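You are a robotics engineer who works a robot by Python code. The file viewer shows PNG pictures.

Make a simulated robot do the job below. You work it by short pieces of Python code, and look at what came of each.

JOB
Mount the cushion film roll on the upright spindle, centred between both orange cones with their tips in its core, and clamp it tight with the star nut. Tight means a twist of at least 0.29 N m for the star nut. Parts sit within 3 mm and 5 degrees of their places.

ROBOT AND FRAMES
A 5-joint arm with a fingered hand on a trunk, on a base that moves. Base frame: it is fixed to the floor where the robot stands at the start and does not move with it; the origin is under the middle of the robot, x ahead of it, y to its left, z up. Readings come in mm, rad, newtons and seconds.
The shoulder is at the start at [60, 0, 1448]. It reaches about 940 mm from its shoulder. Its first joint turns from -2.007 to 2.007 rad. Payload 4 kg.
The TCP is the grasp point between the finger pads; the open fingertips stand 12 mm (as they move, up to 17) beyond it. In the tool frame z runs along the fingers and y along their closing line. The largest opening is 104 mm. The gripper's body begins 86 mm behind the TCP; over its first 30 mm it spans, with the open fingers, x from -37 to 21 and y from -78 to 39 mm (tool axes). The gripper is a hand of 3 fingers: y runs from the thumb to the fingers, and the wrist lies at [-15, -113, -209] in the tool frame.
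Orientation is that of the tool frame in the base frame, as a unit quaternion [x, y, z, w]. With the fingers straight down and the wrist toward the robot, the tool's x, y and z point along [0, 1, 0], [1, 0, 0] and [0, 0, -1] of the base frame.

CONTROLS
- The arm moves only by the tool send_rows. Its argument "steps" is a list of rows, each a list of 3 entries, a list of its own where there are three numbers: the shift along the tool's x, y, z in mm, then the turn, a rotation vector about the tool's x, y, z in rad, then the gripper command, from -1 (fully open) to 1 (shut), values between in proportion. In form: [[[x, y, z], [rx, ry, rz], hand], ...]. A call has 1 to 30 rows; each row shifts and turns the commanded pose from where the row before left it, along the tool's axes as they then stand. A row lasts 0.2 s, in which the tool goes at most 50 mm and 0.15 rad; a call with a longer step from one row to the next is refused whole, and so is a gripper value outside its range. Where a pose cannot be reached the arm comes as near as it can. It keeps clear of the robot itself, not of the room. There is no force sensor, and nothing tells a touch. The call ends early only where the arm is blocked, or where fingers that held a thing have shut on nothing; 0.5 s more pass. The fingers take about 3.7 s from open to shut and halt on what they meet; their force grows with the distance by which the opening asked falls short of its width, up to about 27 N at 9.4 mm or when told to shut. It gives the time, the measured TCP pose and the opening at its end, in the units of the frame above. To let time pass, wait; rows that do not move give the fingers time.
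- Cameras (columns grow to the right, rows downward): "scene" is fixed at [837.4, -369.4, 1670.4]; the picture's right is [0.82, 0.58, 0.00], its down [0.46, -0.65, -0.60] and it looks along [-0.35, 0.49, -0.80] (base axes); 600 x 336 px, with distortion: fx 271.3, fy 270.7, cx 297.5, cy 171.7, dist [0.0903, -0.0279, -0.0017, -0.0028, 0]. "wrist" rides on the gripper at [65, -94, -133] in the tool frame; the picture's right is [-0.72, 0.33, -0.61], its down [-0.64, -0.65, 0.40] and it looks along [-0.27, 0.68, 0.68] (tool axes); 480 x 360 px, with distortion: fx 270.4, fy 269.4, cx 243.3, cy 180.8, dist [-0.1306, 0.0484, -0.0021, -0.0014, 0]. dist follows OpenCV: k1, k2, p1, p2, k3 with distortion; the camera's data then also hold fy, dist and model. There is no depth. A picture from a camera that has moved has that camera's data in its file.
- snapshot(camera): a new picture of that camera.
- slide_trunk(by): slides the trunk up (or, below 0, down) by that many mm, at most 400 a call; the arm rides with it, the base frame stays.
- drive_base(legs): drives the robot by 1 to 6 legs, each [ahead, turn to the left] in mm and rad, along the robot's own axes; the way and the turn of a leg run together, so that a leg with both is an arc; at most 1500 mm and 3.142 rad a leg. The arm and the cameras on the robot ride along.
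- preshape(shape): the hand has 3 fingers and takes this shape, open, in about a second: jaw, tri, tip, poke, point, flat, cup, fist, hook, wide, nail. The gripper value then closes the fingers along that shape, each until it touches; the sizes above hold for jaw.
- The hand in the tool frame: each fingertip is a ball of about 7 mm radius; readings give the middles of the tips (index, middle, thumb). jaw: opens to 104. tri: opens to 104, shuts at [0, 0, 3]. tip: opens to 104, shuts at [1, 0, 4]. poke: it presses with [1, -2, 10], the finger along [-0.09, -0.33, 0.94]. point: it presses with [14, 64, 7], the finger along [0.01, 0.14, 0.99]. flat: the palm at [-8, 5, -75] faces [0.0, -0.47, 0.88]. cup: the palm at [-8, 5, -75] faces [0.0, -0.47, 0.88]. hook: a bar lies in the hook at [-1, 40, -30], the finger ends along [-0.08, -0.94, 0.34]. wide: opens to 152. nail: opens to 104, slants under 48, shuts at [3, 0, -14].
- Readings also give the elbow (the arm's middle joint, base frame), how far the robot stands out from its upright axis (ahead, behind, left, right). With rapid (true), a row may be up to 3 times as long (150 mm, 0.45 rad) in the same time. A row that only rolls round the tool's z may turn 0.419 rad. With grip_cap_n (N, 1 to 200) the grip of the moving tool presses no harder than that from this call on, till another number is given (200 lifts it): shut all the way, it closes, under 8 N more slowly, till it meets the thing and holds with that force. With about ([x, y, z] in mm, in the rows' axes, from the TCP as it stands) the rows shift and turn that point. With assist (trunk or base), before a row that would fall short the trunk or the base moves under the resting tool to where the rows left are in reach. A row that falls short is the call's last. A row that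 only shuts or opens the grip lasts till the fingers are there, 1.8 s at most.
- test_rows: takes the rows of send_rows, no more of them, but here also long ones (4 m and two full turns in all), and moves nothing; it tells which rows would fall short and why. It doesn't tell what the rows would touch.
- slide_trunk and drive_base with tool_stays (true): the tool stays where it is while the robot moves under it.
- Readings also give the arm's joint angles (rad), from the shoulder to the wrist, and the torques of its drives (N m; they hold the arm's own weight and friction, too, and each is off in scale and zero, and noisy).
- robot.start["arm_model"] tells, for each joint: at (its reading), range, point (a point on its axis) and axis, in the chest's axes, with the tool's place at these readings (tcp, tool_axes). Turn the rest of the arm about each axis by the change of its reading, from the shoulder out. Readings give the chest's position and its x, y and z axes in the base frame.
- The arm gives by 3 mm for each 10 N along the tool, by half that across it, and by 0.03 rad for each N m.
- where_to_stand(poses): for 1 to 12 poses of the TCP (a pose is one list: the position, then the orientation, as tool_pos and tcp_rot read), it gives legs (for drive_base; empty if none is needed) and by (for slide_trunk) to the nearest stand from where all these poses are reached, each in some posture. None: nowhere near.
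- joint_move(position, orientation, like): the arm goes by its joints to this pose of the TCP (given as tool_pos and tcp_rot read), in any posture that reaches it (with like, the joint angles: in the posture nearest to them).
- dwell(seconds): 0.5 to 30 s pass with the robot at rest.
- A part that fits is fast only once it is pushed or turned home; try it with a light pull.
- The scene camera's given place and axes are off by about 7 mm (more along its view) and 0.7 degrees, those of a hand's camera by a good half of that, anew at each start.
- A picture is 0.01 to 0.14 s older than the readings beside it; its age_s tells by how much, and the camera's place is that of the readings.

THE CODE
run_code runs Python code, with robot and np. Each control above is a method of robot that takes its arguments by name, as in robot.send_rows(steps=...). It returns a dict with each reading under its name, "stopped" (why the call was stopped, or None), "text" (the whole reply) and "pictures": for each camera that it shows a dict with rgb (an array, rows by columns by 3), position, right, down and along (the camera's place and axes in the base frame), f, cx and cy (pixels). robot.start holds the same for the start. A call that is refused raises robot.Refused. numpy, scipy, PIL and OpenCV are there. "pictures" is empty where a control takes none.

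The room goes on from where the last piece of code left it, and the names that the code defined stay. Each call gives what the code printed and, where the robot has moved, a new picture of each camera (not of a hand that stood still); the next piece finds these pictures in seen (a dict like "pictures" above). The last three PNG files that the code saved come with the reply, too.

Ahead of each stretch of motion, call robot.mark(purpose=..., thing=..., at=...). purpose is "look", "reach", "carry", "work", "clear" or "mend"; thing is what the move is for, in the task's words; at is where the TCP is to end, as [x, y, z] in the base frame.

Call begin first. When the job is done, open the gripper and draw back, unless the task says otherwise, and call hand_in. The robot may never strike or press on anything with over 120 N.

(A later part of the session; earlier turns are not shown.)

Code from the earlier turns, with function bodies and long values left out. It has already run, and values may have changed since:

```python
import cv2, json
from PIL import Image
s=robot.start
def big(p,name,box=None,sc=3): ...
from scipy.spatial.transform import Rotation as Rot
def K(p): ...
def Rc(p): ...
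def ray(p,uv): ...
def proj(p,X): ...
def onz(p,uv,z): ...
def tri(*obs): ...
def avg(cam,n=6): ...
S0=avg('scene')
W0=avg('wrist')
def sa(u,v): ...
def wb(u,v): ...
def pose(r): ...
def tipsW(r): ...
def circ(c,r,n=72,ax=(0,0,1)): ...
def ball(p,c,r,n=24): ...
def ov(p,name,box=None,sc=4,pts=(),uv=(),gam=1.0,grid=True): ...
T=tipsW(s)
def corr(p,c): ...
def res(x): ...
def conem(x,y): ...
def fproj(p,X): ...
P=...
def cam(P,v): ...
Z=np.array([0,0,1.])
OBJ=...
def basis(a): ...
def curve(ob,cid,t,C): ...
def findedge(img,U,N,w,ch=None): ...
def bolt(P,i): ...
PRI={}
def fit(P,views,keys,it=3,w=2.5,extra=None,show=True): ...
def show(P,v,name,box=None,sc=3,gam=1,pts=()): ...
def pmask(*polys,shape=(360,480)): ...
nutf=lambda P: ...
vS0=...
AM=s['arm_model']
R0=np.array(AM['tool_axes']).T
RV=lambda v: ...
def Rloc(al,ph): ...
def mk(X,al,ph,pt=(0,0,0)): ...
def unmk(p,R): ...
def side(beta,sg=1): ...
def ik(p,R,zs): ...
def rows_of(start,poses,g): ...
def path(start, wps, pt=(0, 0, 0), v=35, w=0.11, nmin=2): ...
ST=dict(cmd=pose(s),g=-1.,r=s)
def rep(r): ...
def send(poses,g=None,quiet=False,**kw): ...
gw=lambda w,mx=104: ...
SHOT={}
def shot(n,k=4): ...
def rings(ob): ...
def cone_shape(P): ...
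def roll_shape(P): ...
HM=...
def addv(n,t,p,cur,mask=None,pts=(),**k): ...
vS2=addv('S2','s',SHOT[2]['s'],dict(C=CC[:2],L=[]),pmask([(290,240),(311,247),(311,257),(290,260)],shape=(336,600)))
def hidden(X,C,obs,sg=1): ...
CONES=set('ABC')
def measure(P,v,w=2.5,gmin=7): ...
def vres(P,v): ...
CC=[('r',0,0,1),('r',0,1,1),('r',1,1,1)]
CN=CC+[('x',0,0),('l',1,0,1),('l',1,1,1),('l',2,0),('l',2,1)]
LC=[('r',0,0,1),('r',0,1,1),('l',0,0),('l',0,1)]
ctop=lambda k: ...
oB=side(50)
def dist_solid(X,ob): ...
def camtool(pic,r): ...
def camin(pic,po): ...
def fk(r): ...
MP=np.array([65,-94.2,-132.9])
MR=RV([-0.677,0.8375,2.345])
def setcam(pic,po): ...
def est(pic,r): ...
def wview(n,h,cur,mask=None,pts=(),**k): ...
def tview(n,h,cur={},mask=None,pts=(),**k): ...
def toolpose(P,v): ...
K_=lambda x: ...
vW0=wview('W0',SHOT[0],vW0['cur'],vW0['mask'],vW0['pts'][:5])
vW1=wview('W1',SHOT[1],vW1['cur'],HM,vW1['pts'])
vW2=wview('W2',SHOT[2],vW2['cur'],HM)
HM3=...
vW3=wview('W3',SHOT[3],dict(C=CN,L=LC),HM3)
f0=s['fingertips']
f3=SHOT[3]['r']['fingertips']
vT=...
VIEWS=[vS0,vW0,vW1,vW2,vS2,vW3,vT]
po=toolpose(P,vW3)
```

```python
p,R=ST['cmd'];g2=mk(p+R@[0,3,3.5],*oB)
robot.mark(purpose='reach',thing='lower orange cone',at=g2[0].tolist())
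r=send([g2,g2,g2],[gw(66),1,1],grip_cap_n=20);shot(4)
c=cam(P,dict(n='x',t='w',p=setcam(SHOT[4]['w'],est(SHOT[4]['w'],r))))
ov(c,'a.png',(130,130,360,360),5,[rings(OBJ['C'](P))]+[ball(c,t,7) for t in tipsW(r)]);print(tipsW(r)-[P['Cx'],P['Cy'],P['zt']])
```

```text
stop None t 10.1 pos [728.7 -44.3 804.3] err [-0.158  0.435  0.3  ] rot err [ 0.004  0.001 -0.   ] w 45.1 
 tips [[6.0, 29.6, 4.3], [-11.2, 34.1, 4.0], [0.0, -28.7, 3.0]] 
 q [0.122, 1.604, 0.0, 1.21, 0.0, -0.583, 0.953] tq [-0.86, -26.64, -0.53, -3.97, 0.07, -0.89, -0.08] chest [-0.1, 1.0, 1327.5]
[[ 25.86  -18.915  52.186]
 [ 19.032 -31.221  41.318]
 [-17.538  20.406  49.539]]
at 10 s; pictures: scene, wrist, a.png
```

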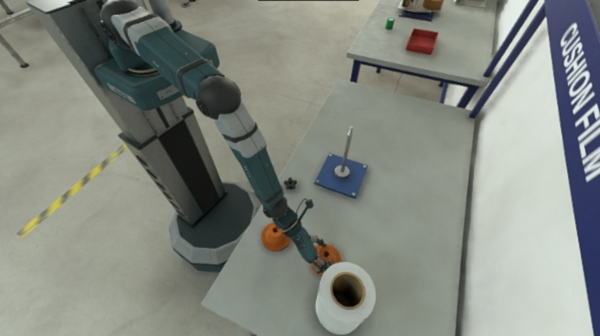

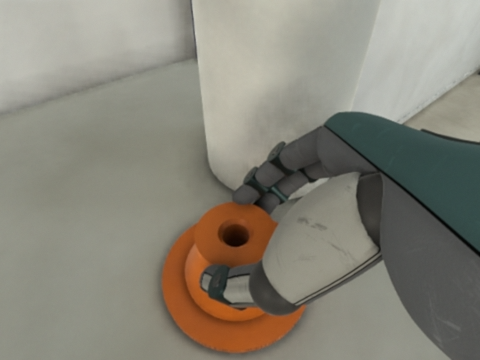

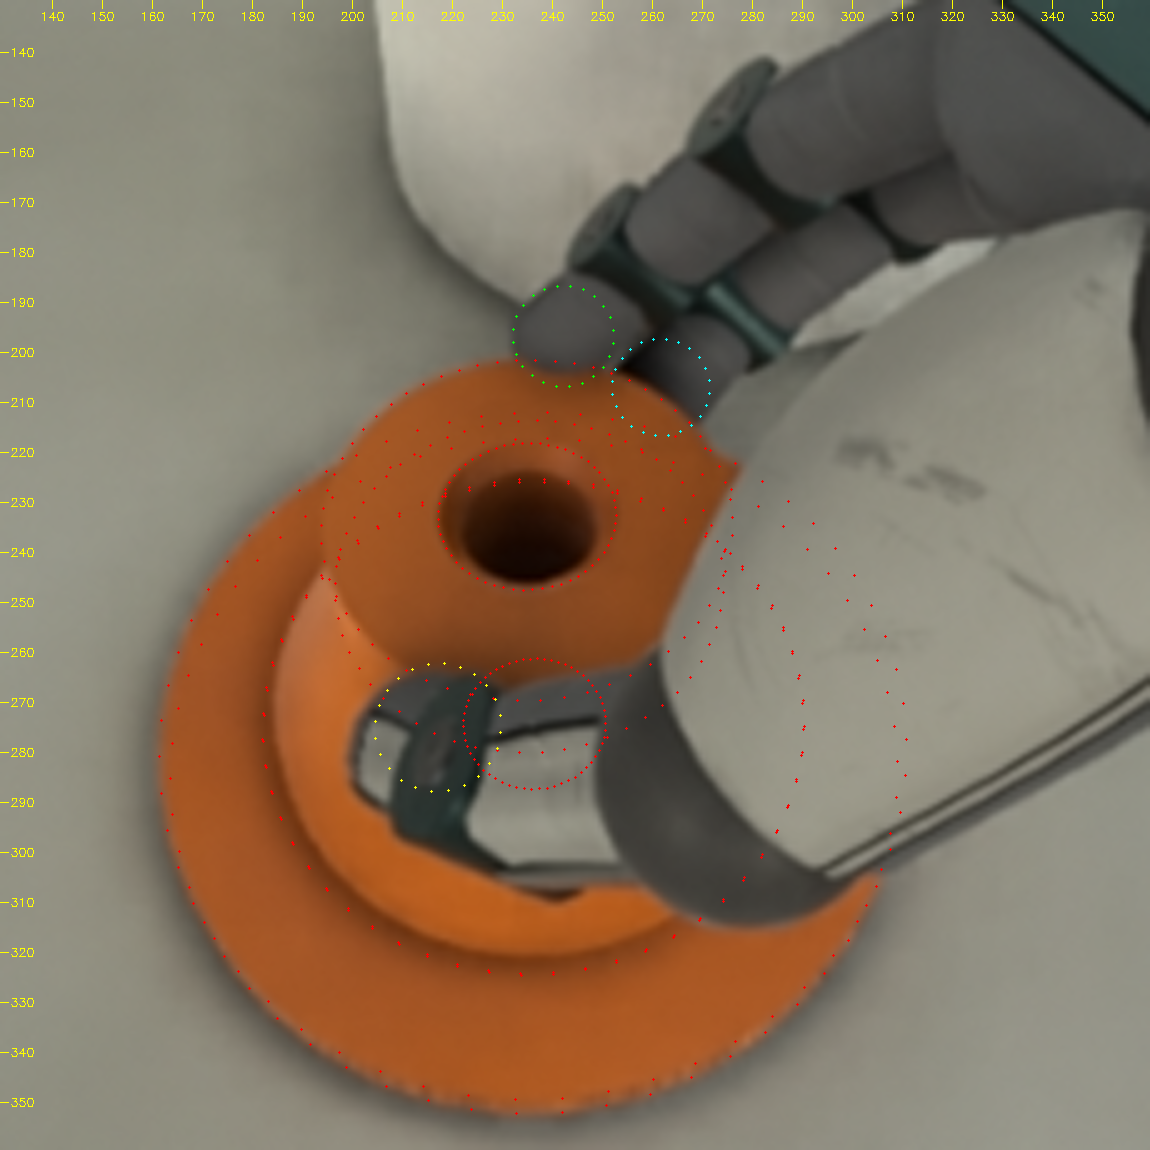

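```python
def wcam(po): return cam(P,dict(n='x',t='w',p=setcam(W0,po)))
ptB=np.array([-1.9,0,4.])
for d in [(0,0),(0,-70),(-40,-60),(-60,-40),(-50,-20),(-30,-40)]:
    po=mk([P['Sx']+d[0],P['Sy']+d[1],1100],*oB,ptB);c=wcam(po)
    print(d,c['position'],fproj(c,np.array([[P['Sx'],P['Sy'],z] for z in (1033,1000,900,785)])).round().tolist())
```

```text
(0, 0) [ 500.916  293.015 1243.367] [[237.0, 283.0], [237.0, 299.0], [238.0, 331.0], [239.0, 353.0]]
(0, -70) [ 500.227  233.337 1243.367] [[152.0, 284.0], [161.0, 300.0], [180.0, 332.0], [193.0, 354.0]]
(-40, -60) [ 460.363  239.321 1243.367] [[173.0, 241.0], [179.0, 259.0], [193.0, 298.0], [202.0, 325.0]]
(-60, -40) [ 440.727  254.706 1243.367] [[201.0, 222.0], [204.0, 241.0], [212.0, 282.0], [218.0, 312.0]]
(-50, -20) [ 451.     272.34  1243.367] [[221.0, 232.0], [223.0, 250.0], [227.0, 290.0], [230.0, 319.0]]
(-30, -40) [ 470.531  256.838 1243.367] [[194.0, 250.0], [198.0, 267.0], [208.0, 305.0], [215.0, 331.0]]
at 10 s; pictures: none, as the robot has not moved
```

```python
p,R=ST['cmd'];X=p+R@ptB
robot.mark(purpose='carry',thing='lower orange cone',at=mk([P['Sx'],P['Sy'],P['zcol']+46.5],*oB,ptB)[0].tolist())
ps=path(ST['cmd'],[[X[0]-2,X[1]+2,X[2]+35,*oB],[655,70,1010,*oB],[P['Sx']+5,P['Sy']-112,1098,*oB]],ptB,v=32)
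r=send(ps);shot(5)
c=wcam(est(SHOT[5]['w'],r))
ov(c,'a.png',(40,170,330,360),5,[rings(OBJ['S'](P))])
ov(SHOT[5]['s'],'b.png',(300,90,400,200),9)
```

```text
stop None t 13.5 pos [ 601.1  190.2 1103.9] err [ 0.05  -1.374  1.614] rot err [-0.001 -0.003 -0.001] w 44.9 
 tips [[6.0, 29.6, 4.3], [-11.1, 33.4, 3.8], [0.0, -28.7, 3.0]] 
 q [-0.272, 0.649, 0.0, 2.143, 0.0, -0.567, 0.944] tq [-0.71, -22.09, -0.83, -4.92, 0.03, -1.42, 0.1] chest [0.1, 1.3, 1327.5]
at 14 s; pictures: scene, wrist, a.png, b.png
```

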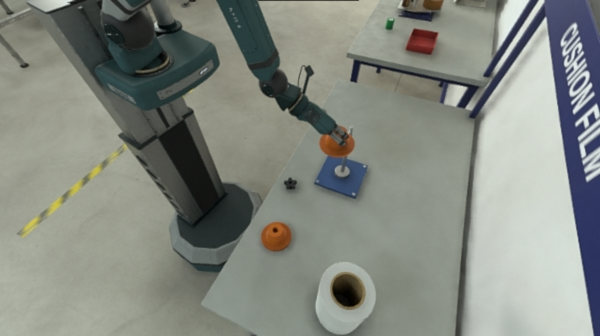

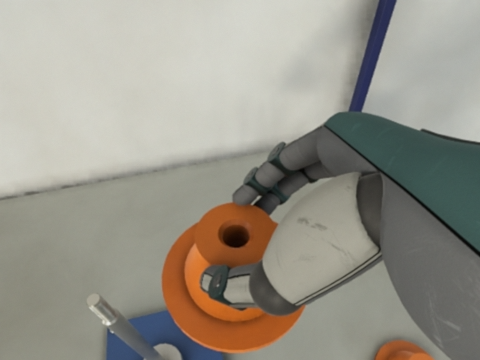

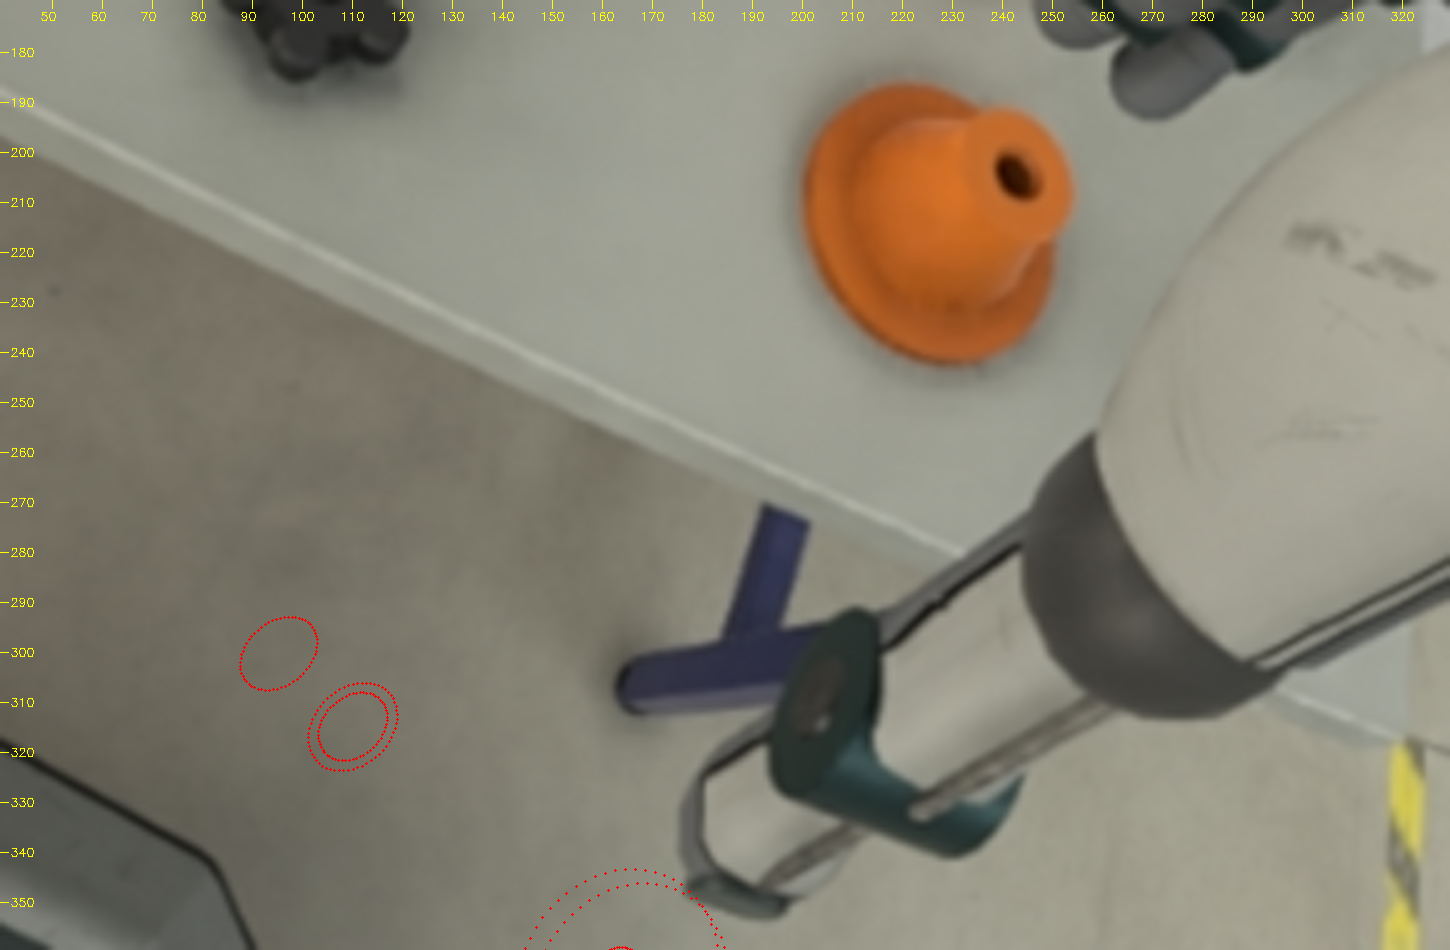

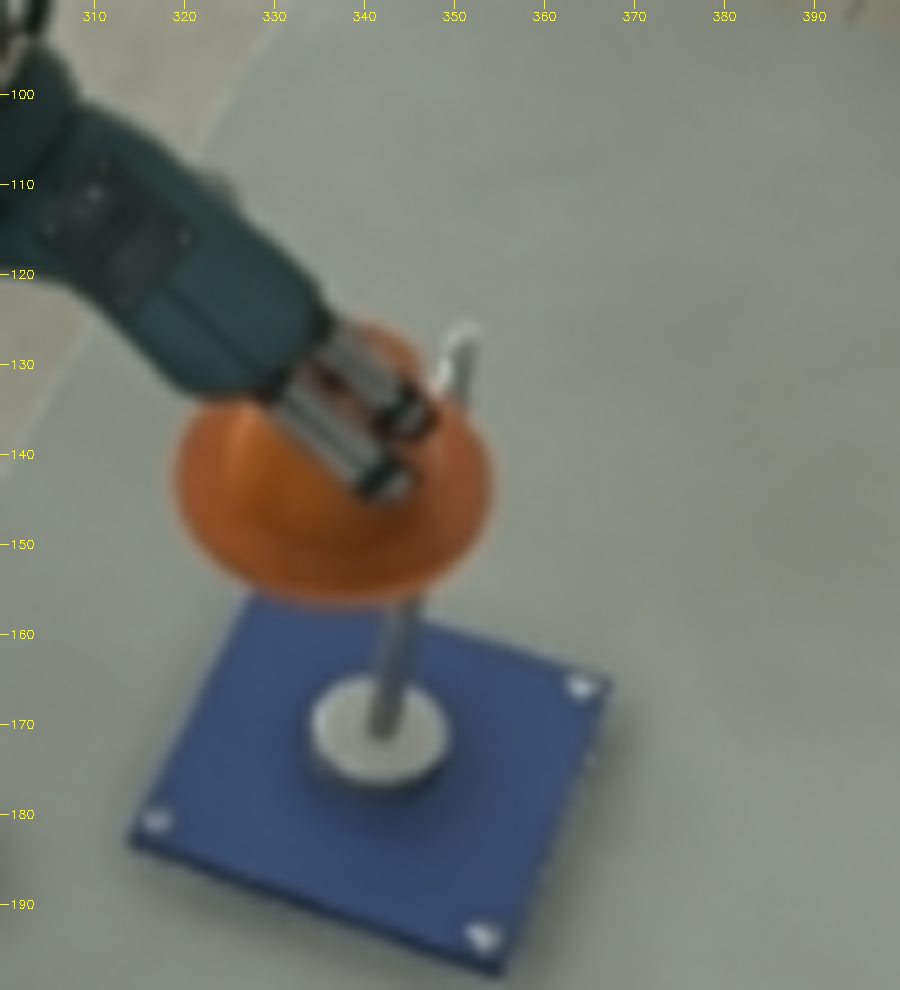

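```python
def wcam(po,pic=W0): return cam(P,dict(n='x',t='w',p=setcam(pic,po)))
def hcam(n): return wcam(est(SHOT[n]['w'],SHOT[n]['r']),SHOT[n]['w'])
HELD={}
def hold(k,o_t,a_t,shape):
    a_t=np.array(a_t)/np.linalg.norm(a_t);HELD[k]=(a_t,shape)
    P.update({k+'x':o_t[0],k+'y':o_t[1],k+'z':o_t[2],k+'a':0.,k+'b':0.});PRI[k+'a']=PRI[k+'b']=(0,.2)
def inhand(P,k):
    a,shape=HELD[k];u,v=basis(a);a=a+P[k+'a']*u+P[k+'b']*v
    return np.array([P[k+'x'],P[k+'y'],P[k+'z']]),a/np.linalg.norm(a)
def heldobj(name,k,v):
    def f(P):
        p,R=toolpose(P,v);o,a=inhand(P,k);return (p+R@o,R@a)+HELD[k][1](P)
    OBJ[name]=f
    if HELD[k][1] is cone_shape: CONES.add(name)
HM4=pmask([(230,188),(285,132),(335,108),(480,138),(480,360),(430,360),(385,275),(300,312),(275,319),(250,312),(215,305),(196,290),(200,262),(257,258),(272,222),(262,213),(250,207),(230,206)])
vW4=wview('W4',SHOT[4],dict(H4=CN,L=LC),HM4,gmin=4)
vW5=wview('W5',SHOT[5],dict(H5=CN,A=CC,S=[('r',0,1,1),('l',1,0),('l',1,1)]),HM4,gmin=4)
po=vW4['po'];hold('h',po[1].T@(OBJ['C'](P)[0]-po[0]),po[1].T@Z,cone_shape);heldobj('H4','h',vW4);heldobj('H5','h',vW5)
vS5=addv('S5','s',SHOT[5]['s'],dict(H5=CC[:2]),pmask([(300,100),(356,120),(353,135),(300,136)],shape=(336,600)))
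VIEWS+=[vW4,vW5,vS5]
fit(P,VIEWS,list(P),it=3,w=3)
show(P,vW5,'a.png',(70,190,440,360),4)
ov(cam(P,vW5),'b.png',(80,285,140,345),16,[rings(OBJ['S'](P))]);ov(SHOT[5]['w'],'c.png',(80,285,140,345),16)
print(OBJ['H4'](P)[:2],OBJ['H5'](P)[:2],toolpose(P,vW5)[0]-ST['cmd'][0])
```

```text
zt=752.4(1.1) Rf=54.5(0.2) tf=7.8(0.4) Rb=39.6(0.8) Rt=24.6(0.1) H=55.6(0.3) Rh=10.6(0.1) Ax=540.0(1.0) Ay=-71.3(0.7) Bx=698.9(1.1) By=-0.1(0.7) Lx=837.7(1.2) Ly=-142.8(0.8) Ro=69.8(0.2) Ri=37.7(0.2) Rk=44.0(0.5) Hr=202.1(0.4) Sx=596.7(1.3) Sy=305.1(0.8) Rcol=30.1(0.1) zcol=783.9(1.3) Rs=7.9(0.1) zs=1000.0(10.0) Rth=6.0(1.0) ztop=1033.0(10.0) zpl=766.2(1.3) pa=0.1873(0.0030) pb=77.7(0.3) zb=767.3(1.3) Nx=451.1(1.5) Ny=138.4(0.8) Nz=775.6(1.9) s0=8.1(1.6) w0=0.0(0.4) s1=-11.5(1.8) w1=-0.0(0.4) s2=-6.2(1.7) w2=6.6(1.5) s3=-0.0008(0.0014) w3=-0.0069(0.0011) s4=0.0002(0.0016) w4=-0.0005(0.0013) s5=0.0046(0.0017) w5=0.0017(0.0014) h1=8.3(1.8) h2=43.1(0.9) Cx=728.3(1.1) Cy=-42.1(0.7) ce=0.3(0.2) obs=0.0(0.1) obw=0.1(0.1) hx=-33.0(0.6) hy=-1.2(1.1) hz=40.7(1.1) ha=0.0025(0.0019) hb=0.0077(0.0033)
{'S0': 0.27, 'W0': 0.19, 'W1': 0.19, 'W2': 0.58, 'S2': 0.24, 'W3': 0.41, 'T': 0.8, 'W4': 0.36, 'W5': 0.47, 'S5': 0.29}
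(array([727.546, -42.475, 750.929]), array([ 0.005, -0.007,  1.   ])) (array([ 601.753,  190.826, 1051.503]), array([0., 0., 1.])) [ 1.304 -1.88   1.583]
at 14 s; pictures: a.png, b.png, c.png
```

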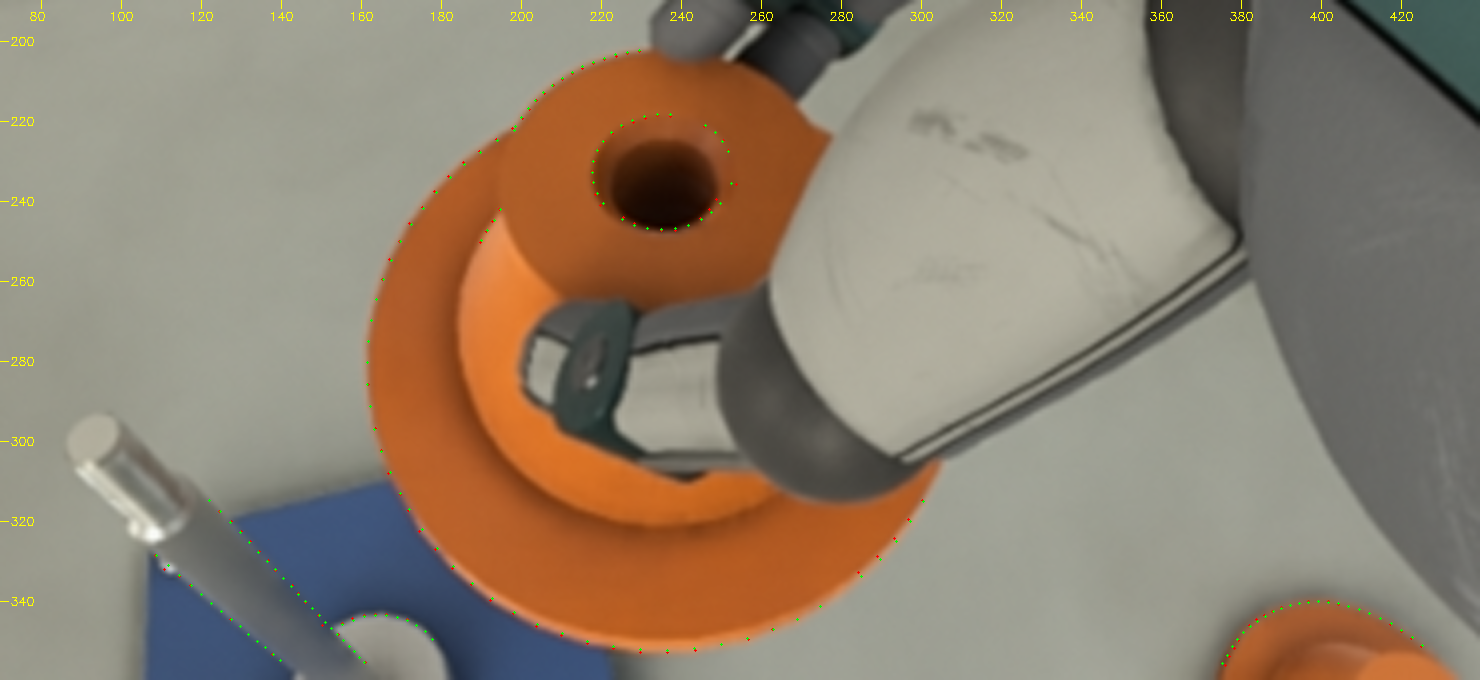

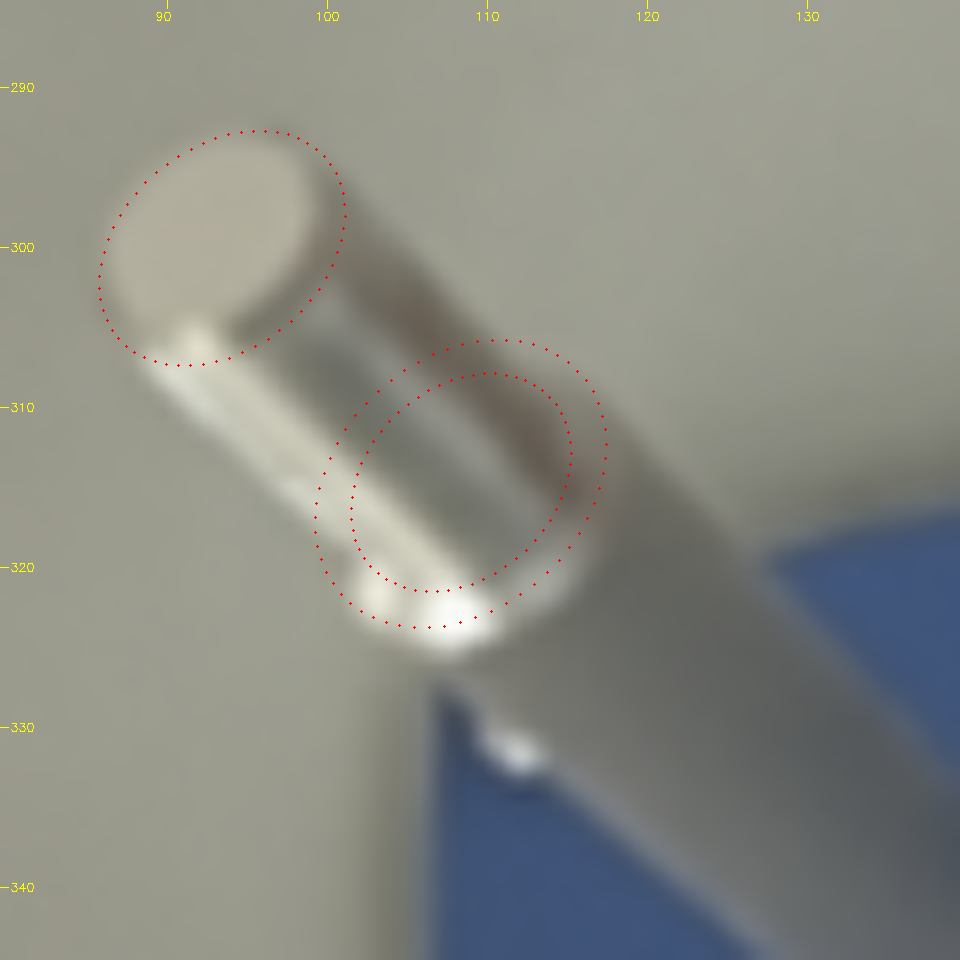

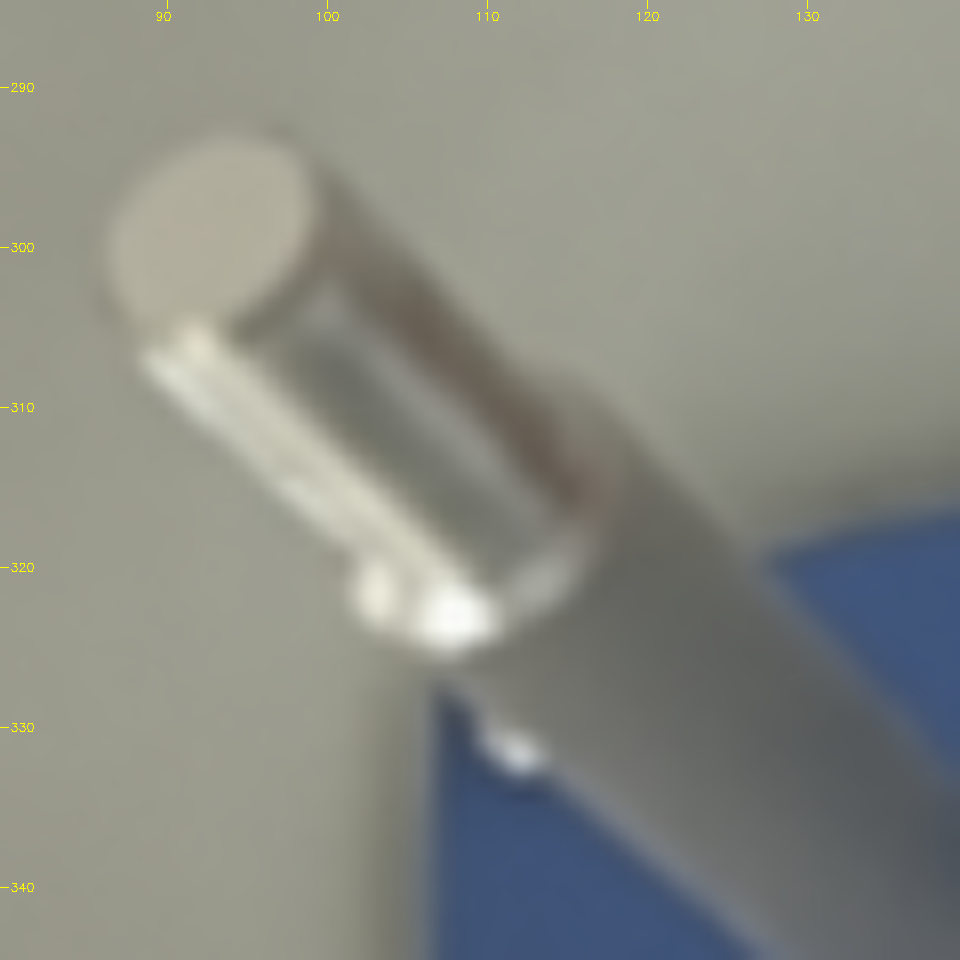

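```python
P.update(ztop=1034,zs=997,pw=90);PRI['zs']=(997,1);PRI['ztop']=(1034,5)
stop_=lambda P:np.array([P['Sx'],P['Sy'],P['ztop']])
vW5['pts']=[(stop_,(92.8,299.4),.3),(lambda P:bolt(P,2),(112.3,331.3),1.)]
def pedge(i,low=False):
    def f(P):
        a=P['pa']+i*np.pi/2;n=np.array([np.cos(a),np.sin(a),0]);t=np.cross(Z,n)
        return np.array([P['Sx'],P['Sy'],P['zt'] if low else P['zpl']])+P['pw']*n,t,[(-P['pw'],1e-3,P['pw'],1e-3)],[]
    return f
for i in range(4):OBJ['p%d'%i]=pedge(i);OBJ['q%d'%i]=pedge(i,True)
LN=[('l',0,0)]
def plate(v):
    C=cam(P,v)['position']
    for i in range(4):
        o,t,_,_=OBJ['p%d'%i](P);v['cur'][('q%d' if (C-o)@np.cross(t,Z)>0 else 'p%d')%i]=LN
for v in (vS0,vW0,vW1,vW5):plate(v)
fit(P,VIEWS,list(P),it=2,w=2)
off=toolpose(P,vW5)[0]-ST['cmd'][0];print(off,OBJ['H5'](P)[:2])
oh,ah=inhand(P,'h');off=OBJ['H5'](P)[0]-(ST['cmd'][0]+ST['cmd'][1]@oh);print(off)
tg=np.array([P['Sx'],P['Sy'],P['ztop']+7])-off
ps=path(ST['cmd'],[[tg[0],tg[1]-25,tg[2]+6,*oB],[*tg,*oB]],oh,v=22)
r=send(ps);shot(6)
vW6=wview('W6',SHOT[6],dict(H6=CN,S=[('r',0,1,1),('l',1,0),('l',1,1)]),HM4,gmin=4);heldobj('H6','h',vW6);plate(vW6)
c=cam(P,vS0);c['rgb']=SHOT[6]['s']['rgb']
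ov(c,'b.png',(310,80,400,180),9,[rings(OBJ['H6'](P)),rings(OBJ['S'](P))])
measure(P,vW6,3);show(P,vW6,'a.png',None,3)
```

```text
zt=752.4(1.1) Rf=54.4(0.2) tf=7.9(0.4) Rb=39.5(0.8) Rt=24.5(0.1) H=55.6(0.3) Rh=10.6(0.1) Ax=540.2(1.0) Ay=-71.3(0.6) Bx=699.1(1.1) By=-0.3(0.7) Lx=837.9(1.2) Ly=-143.0(0.8) Ro=69.8(0.2) Ri=37.7(0.3) Rk=44.0(0.5) Hr=202.2(0.4) Sx=597.0(1.2) Sy=305.6(0.8) Rcol=30.0(0.1) zcol=784.1(1.1) Rs=8.0(0.1) zs=997.0(1.0) Rth=6.0(1.0) ztop=1032.6(1.1) zpl=765.7(1.2) pa=0.1850(0.0020) pb=78.0(0.3) zb=767.3(1.2) Nx=451.0(1.5) Ny=138.0(0.8) Nz=776.3(1.9) s0=7.7(1.5) w0=-0.0(0.4) s1=-10.1(1.7) w1=-0.1(0.4) s2=-6.7(1.6) w2=7.0(1.4) s3=0.0008(0.0012) w3=-0.0069(0.0010) s4=0.0006(0.0015) w4=-0.0000(0.0012) s5=0.0044(0.0016) w5=0.0019(0.0014) h1=8.2(1.8) h2=43.4(0.9) Cx=728.5(1.1) Cy=-42.3(0.7) ce=0.2(0.2) obs=0.1(0.1) obw=0.1(0.1) hx=-33.0(0.6) hy=-1.1(1.0) hz=40.7(1.1) ha=0.0025(0.0019) hb=0.0093(0.0033) pw=87.8(0.2)
{'S0': 0.33, 'W0': 0.2, 'W1': 0.22, 'W2': 0.59, 'S2': 0.3, 'W3': 0.42, 'T': 0.72, 'W4': 0.38, 'W5': 0.45, 'S5': 0.36}
[ 1.226 -1.704  1.099] (array([ 601.737,  190.935, 1051.054]), array([0.003, 0.   , 1.   ]))
[ 1.335 -1.908  1.093]
stop None t 15.6 pos [ 595.5  306.6 1091.8] err [-1.041  0.234  0.97 ] rot err [ 0.004  0.001 -0.004] w 44.9 
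 tips [[6.0, 29.6, 4.3], [-11.1, 33.4, 3.8], [0.0, -28.7, 3.0]] 
 q [-0.459, 0.745, 0.0, 1.983, 0.0, -0.497, 0.953] tq [-0.2, -25.03, -0.59, -5.35, 0.05, -1.62, 0.07] chest [0.2, 1.3, 1327.5]
at 16 s; pictures: scene, wrist, b.png, a.png
```

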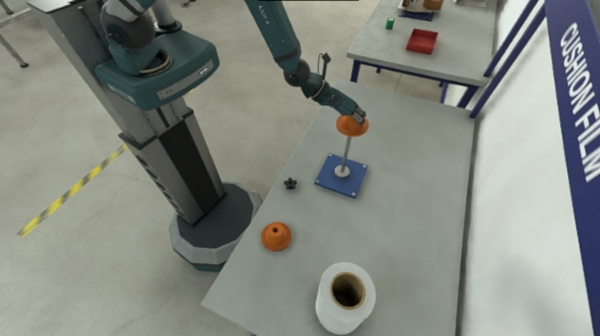

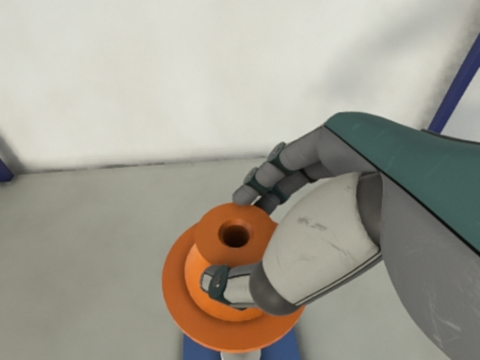

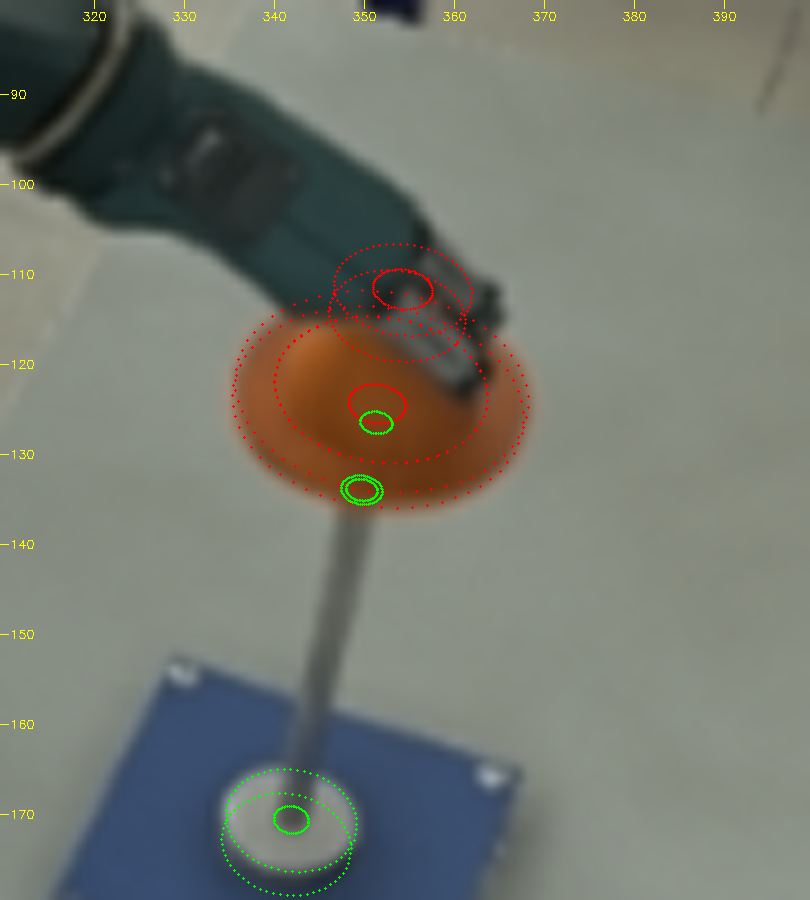

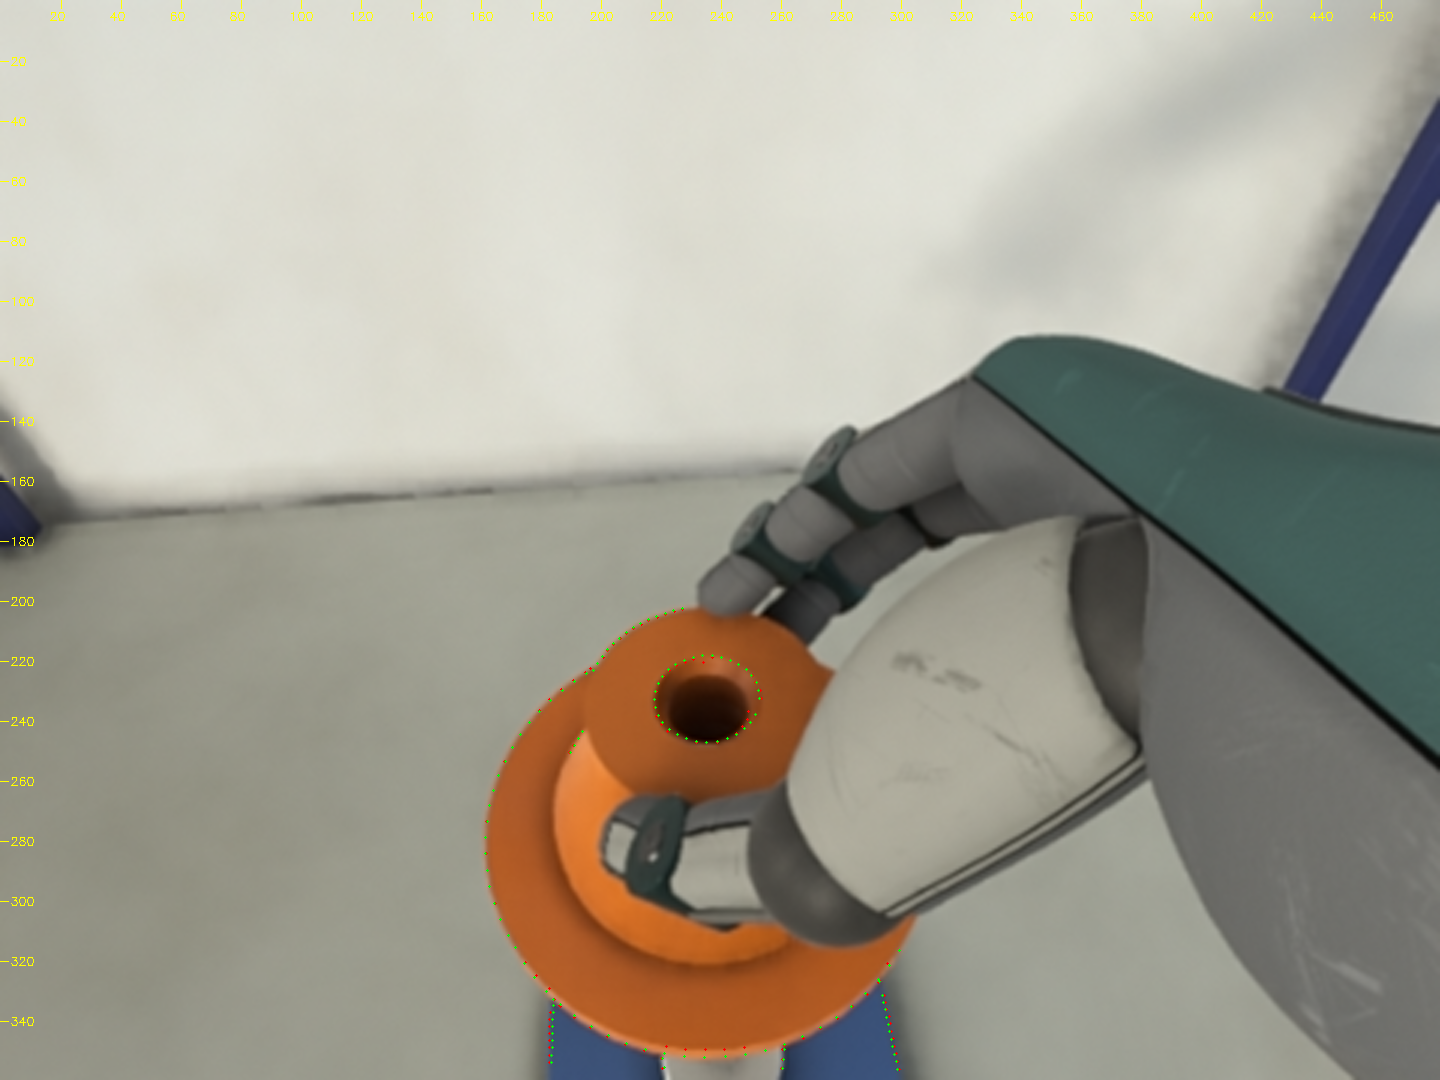

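```python
vS6=addv('S6','s',SHOT[6]['s'],dict(H6=CC[:2],S=[('l',1,0),('l',1,1)]),pmask([(320,80),(370,100),(368,119),(320,117)],shape=(336,600)))
VIEWS+=[vW6,vS6]
vk=lambda n:[n+'_%d'%i for i in range(6)]
fit(P,[vW6,vS6],vk('W6'),it=3,w=2.5)
print(OBJ['H6'](P)[0]-stop_(P),OBJ['H6'](P)[1],toolpose(P,vW6)[0]-ST['cmd'][0])
```

```text
{'W6': 0.64, 'S6': 0.4}
[-1.925  2.179  5.586] [ 0.008 -0.005  1.   ] [-0.462  0.149 -0.326]
at 16 s; pictures: none, as the robot has not moved
```

```python
p,R=ST['cmd'];X=p+R@oh+[1.7,-1.9,0]
ps=[mk(X-[0,0,d],*oB,oh) for d in (1,4,9,15,22,29,36,42,48,55,62,68,72)]
r=send(ps);shot(7)
c=hcam(7);ov(c,'a.png',(140,170,340,360),5,[rings(OBJ['S'](P))])
```

```text
stop None t 18.8 pos [ 596.3  302.9 1019.1] err [-1.937 -1.562  0.27 ] rot err [ 0.    -0.001 -0.002] w 44.9 
 tips [[6.0, 29.6, 4.3], [-11.1, 33.4, 3.8], [0.0, -28.7, 3.0]] 
 q [-0.456, 0.937, 0.0, 1.911, 0.0, -0.62, 0.951] tq [0.0, -26.84, -0.84, -4.41, 0.04, -1.43, 0.04] chest [0.2, 1.4, 1327.4]
at 19 s; pictures: scene, wrist, a.png
```

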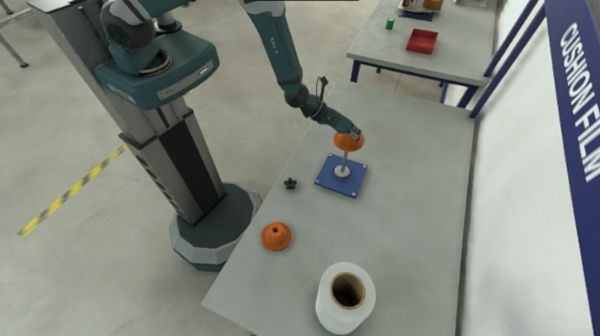

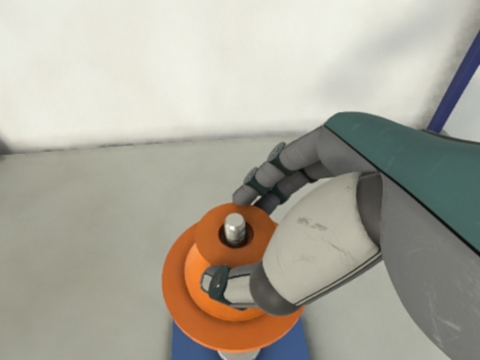

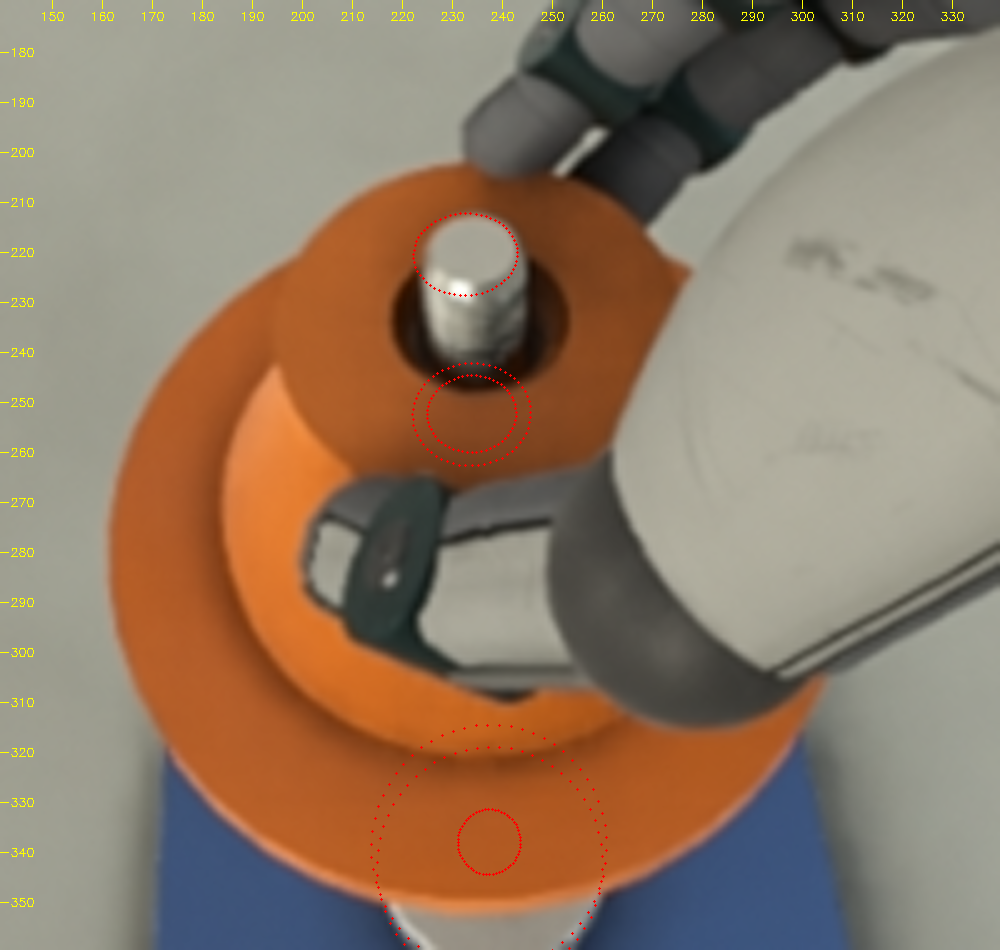

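```python
p,R=ST['cmd'];X=p+R@oh;print(X)
ps=path(ST['cmd'],[[X[0]-.3,X[1]+.3,P['zcol']+4,*oB]],oh,v=20)+[mk([X[0]-.3,X[1]+.3,P['zcol']-.3],*oB,oh)]
r=send(ps);shot(8)
c=hcam(8);ov(c,'a.png',None,3,[rings(OBJ['S'](P)),rings((np.array([P['Sx'],P['Sy'],P['zcol']]),Z)+cone_shape(P))])
```

```text
[597.373 305.595 966.506]
stop None t 21.5 pos [597.4 306.4 836.2] err [-0.537  1.637  0.095] rot err [ 0.001 -0.    -0.001] w 44.6 
 tips [[6.0, 29.6, 4.3], [-11.1, 33.4, 3.8], [0.0, -28.7, 3.0]] 
 q [-0.457, 1.449, 0.0, 1.529, 0.0, -0.749, 0.951] tq [-2.23, -27.35, -0.54, -4.01, 0.09, -1.7, 0.11] chest [0.2, 1.4, 1327.4]
at 22 s; pictures: scene, wrist, a.png
```

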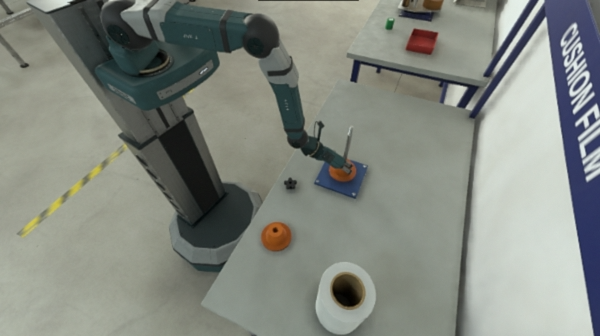

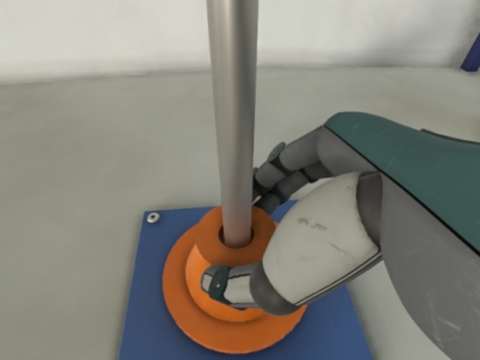

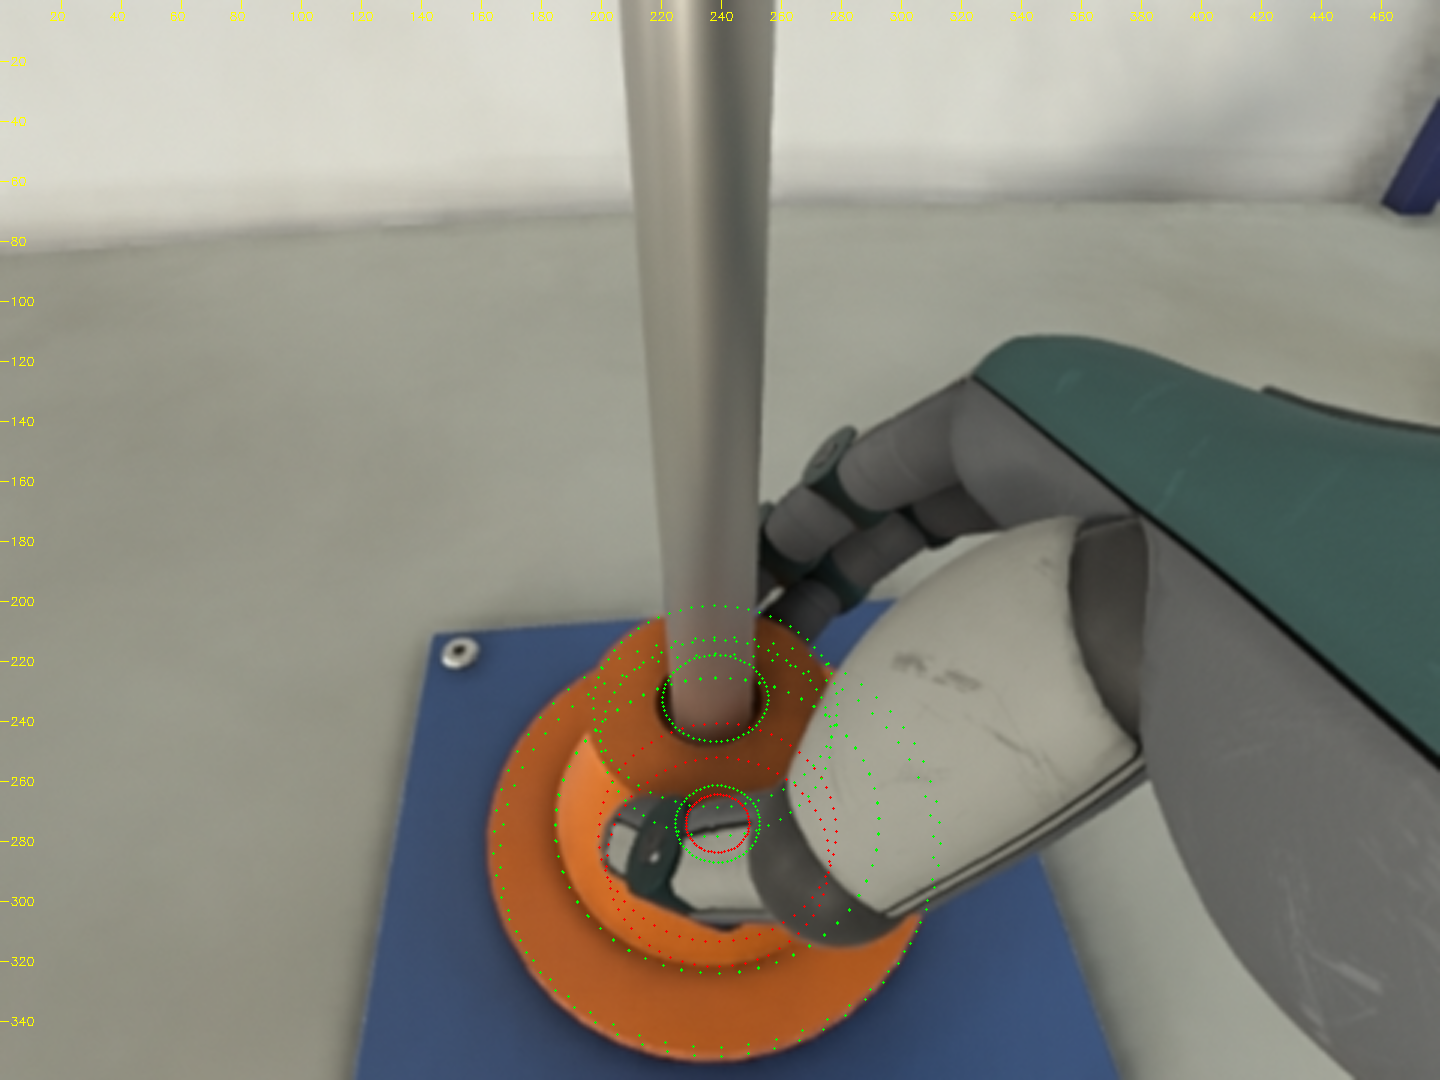

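```python
cT=cam(P,vT)
def onx(c,uv,x):
    o,d=ray(c,uv);return o+d*(x-o[0])/d[0]
for n,L in {104:[((258.5,160),16),((278,149.5),20),((203,312),11)],71:[((256,166),16),((279,146),20),((208,297),11)],45:[((251,175),16),((277,150),20),((217,280),11)]}.items():
    print(n,[onx(cT,u,x).round() for u,x in L])
# triangulate with the scene camera
def scam(n):
    c=cam(P,vS0);c['rgb']=SHOT[n]['s']['rgb'];return c
def intool(n,X):
    p,R=est(SHOT[n]['w'],SHOT[n]['r']);return (np.array(X)-p)@R
def rectify(c,po,x,name,yr=(-110,110),zr=(-170,40),sc=5):
    ys=np.arange(yr[0],yr[1],1/sc);zz=np.arange(zr[0],zr[1],1/sc);Y,Zz=np.meshgrid(ys,zz)
    X=np.c_[np.full(Y.size,x),Y.ravel(),Zz.ravel()]@po[1].T+po[0];U=fproj(c,X).reshape(*Y.shape,2).astype(np.float32)
    a=np.clip(cv2.remap(np.asarray(c['rgb'],np.float32),U[...,0],U[...,1],cv2.INTER_CUBIC),0,255).astype(np.uint8)
    for y in range(-100,101,20):cv2.line(a,((y-yr[0])*sc,0),((y-yr[0])*sc,a.shape[0]),(255,255,0),1);cv2.putText(a,str(y),((y-yr[0])*sc,12),0,.45,(255,255,255))
    for z in range(-160,41,20):cv2.line(a,(0,(z-zr[0])*sc),(a.shape[1],(z-zr[0])*sc),(255,255,0),1);cv2.putText(a,str(z),(0,(z-zr[0])*sc),0,.45,(255,255,255))
    Image.fromarray(a).save(name)
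rectify(scam(2),toolpose(P,vW2),8,'a.png')
print(intool(2,scam(2)['position']))
for a,b in [((258.5,160),(305.5,246.8)),((278,149.5),(299.3,242.3)),((203,312),(303,216.5))]:
    X,e=tri((cam(P,vW2),a),(scam(2),b));print(intool(2,X),e)
```

```text
104 [array([ 16.,  45., -18.]), array([ 20.,  29., -46.]), array([ 11., -57., -22.])]
71 [array([ 16.,  38., -18.]), array([ 20.,  33., -45.]), array([ 11., -50., -21.])]
45 [array([ 16.,  30., -17.]), array([ 20.,  30., -45.]), array([ 11., -42., -22.])]
[ 722.054  374.209 -442.398]
[ 15.116  48.066 -15.67 ] [0.7, 0.7]
[ 16.622  39.139 -39.269] [0.7, 0.7]
[ 10.662 -57.242 -22.995] [0.6, 0.6]
at 22 s; pictures: a.png
```

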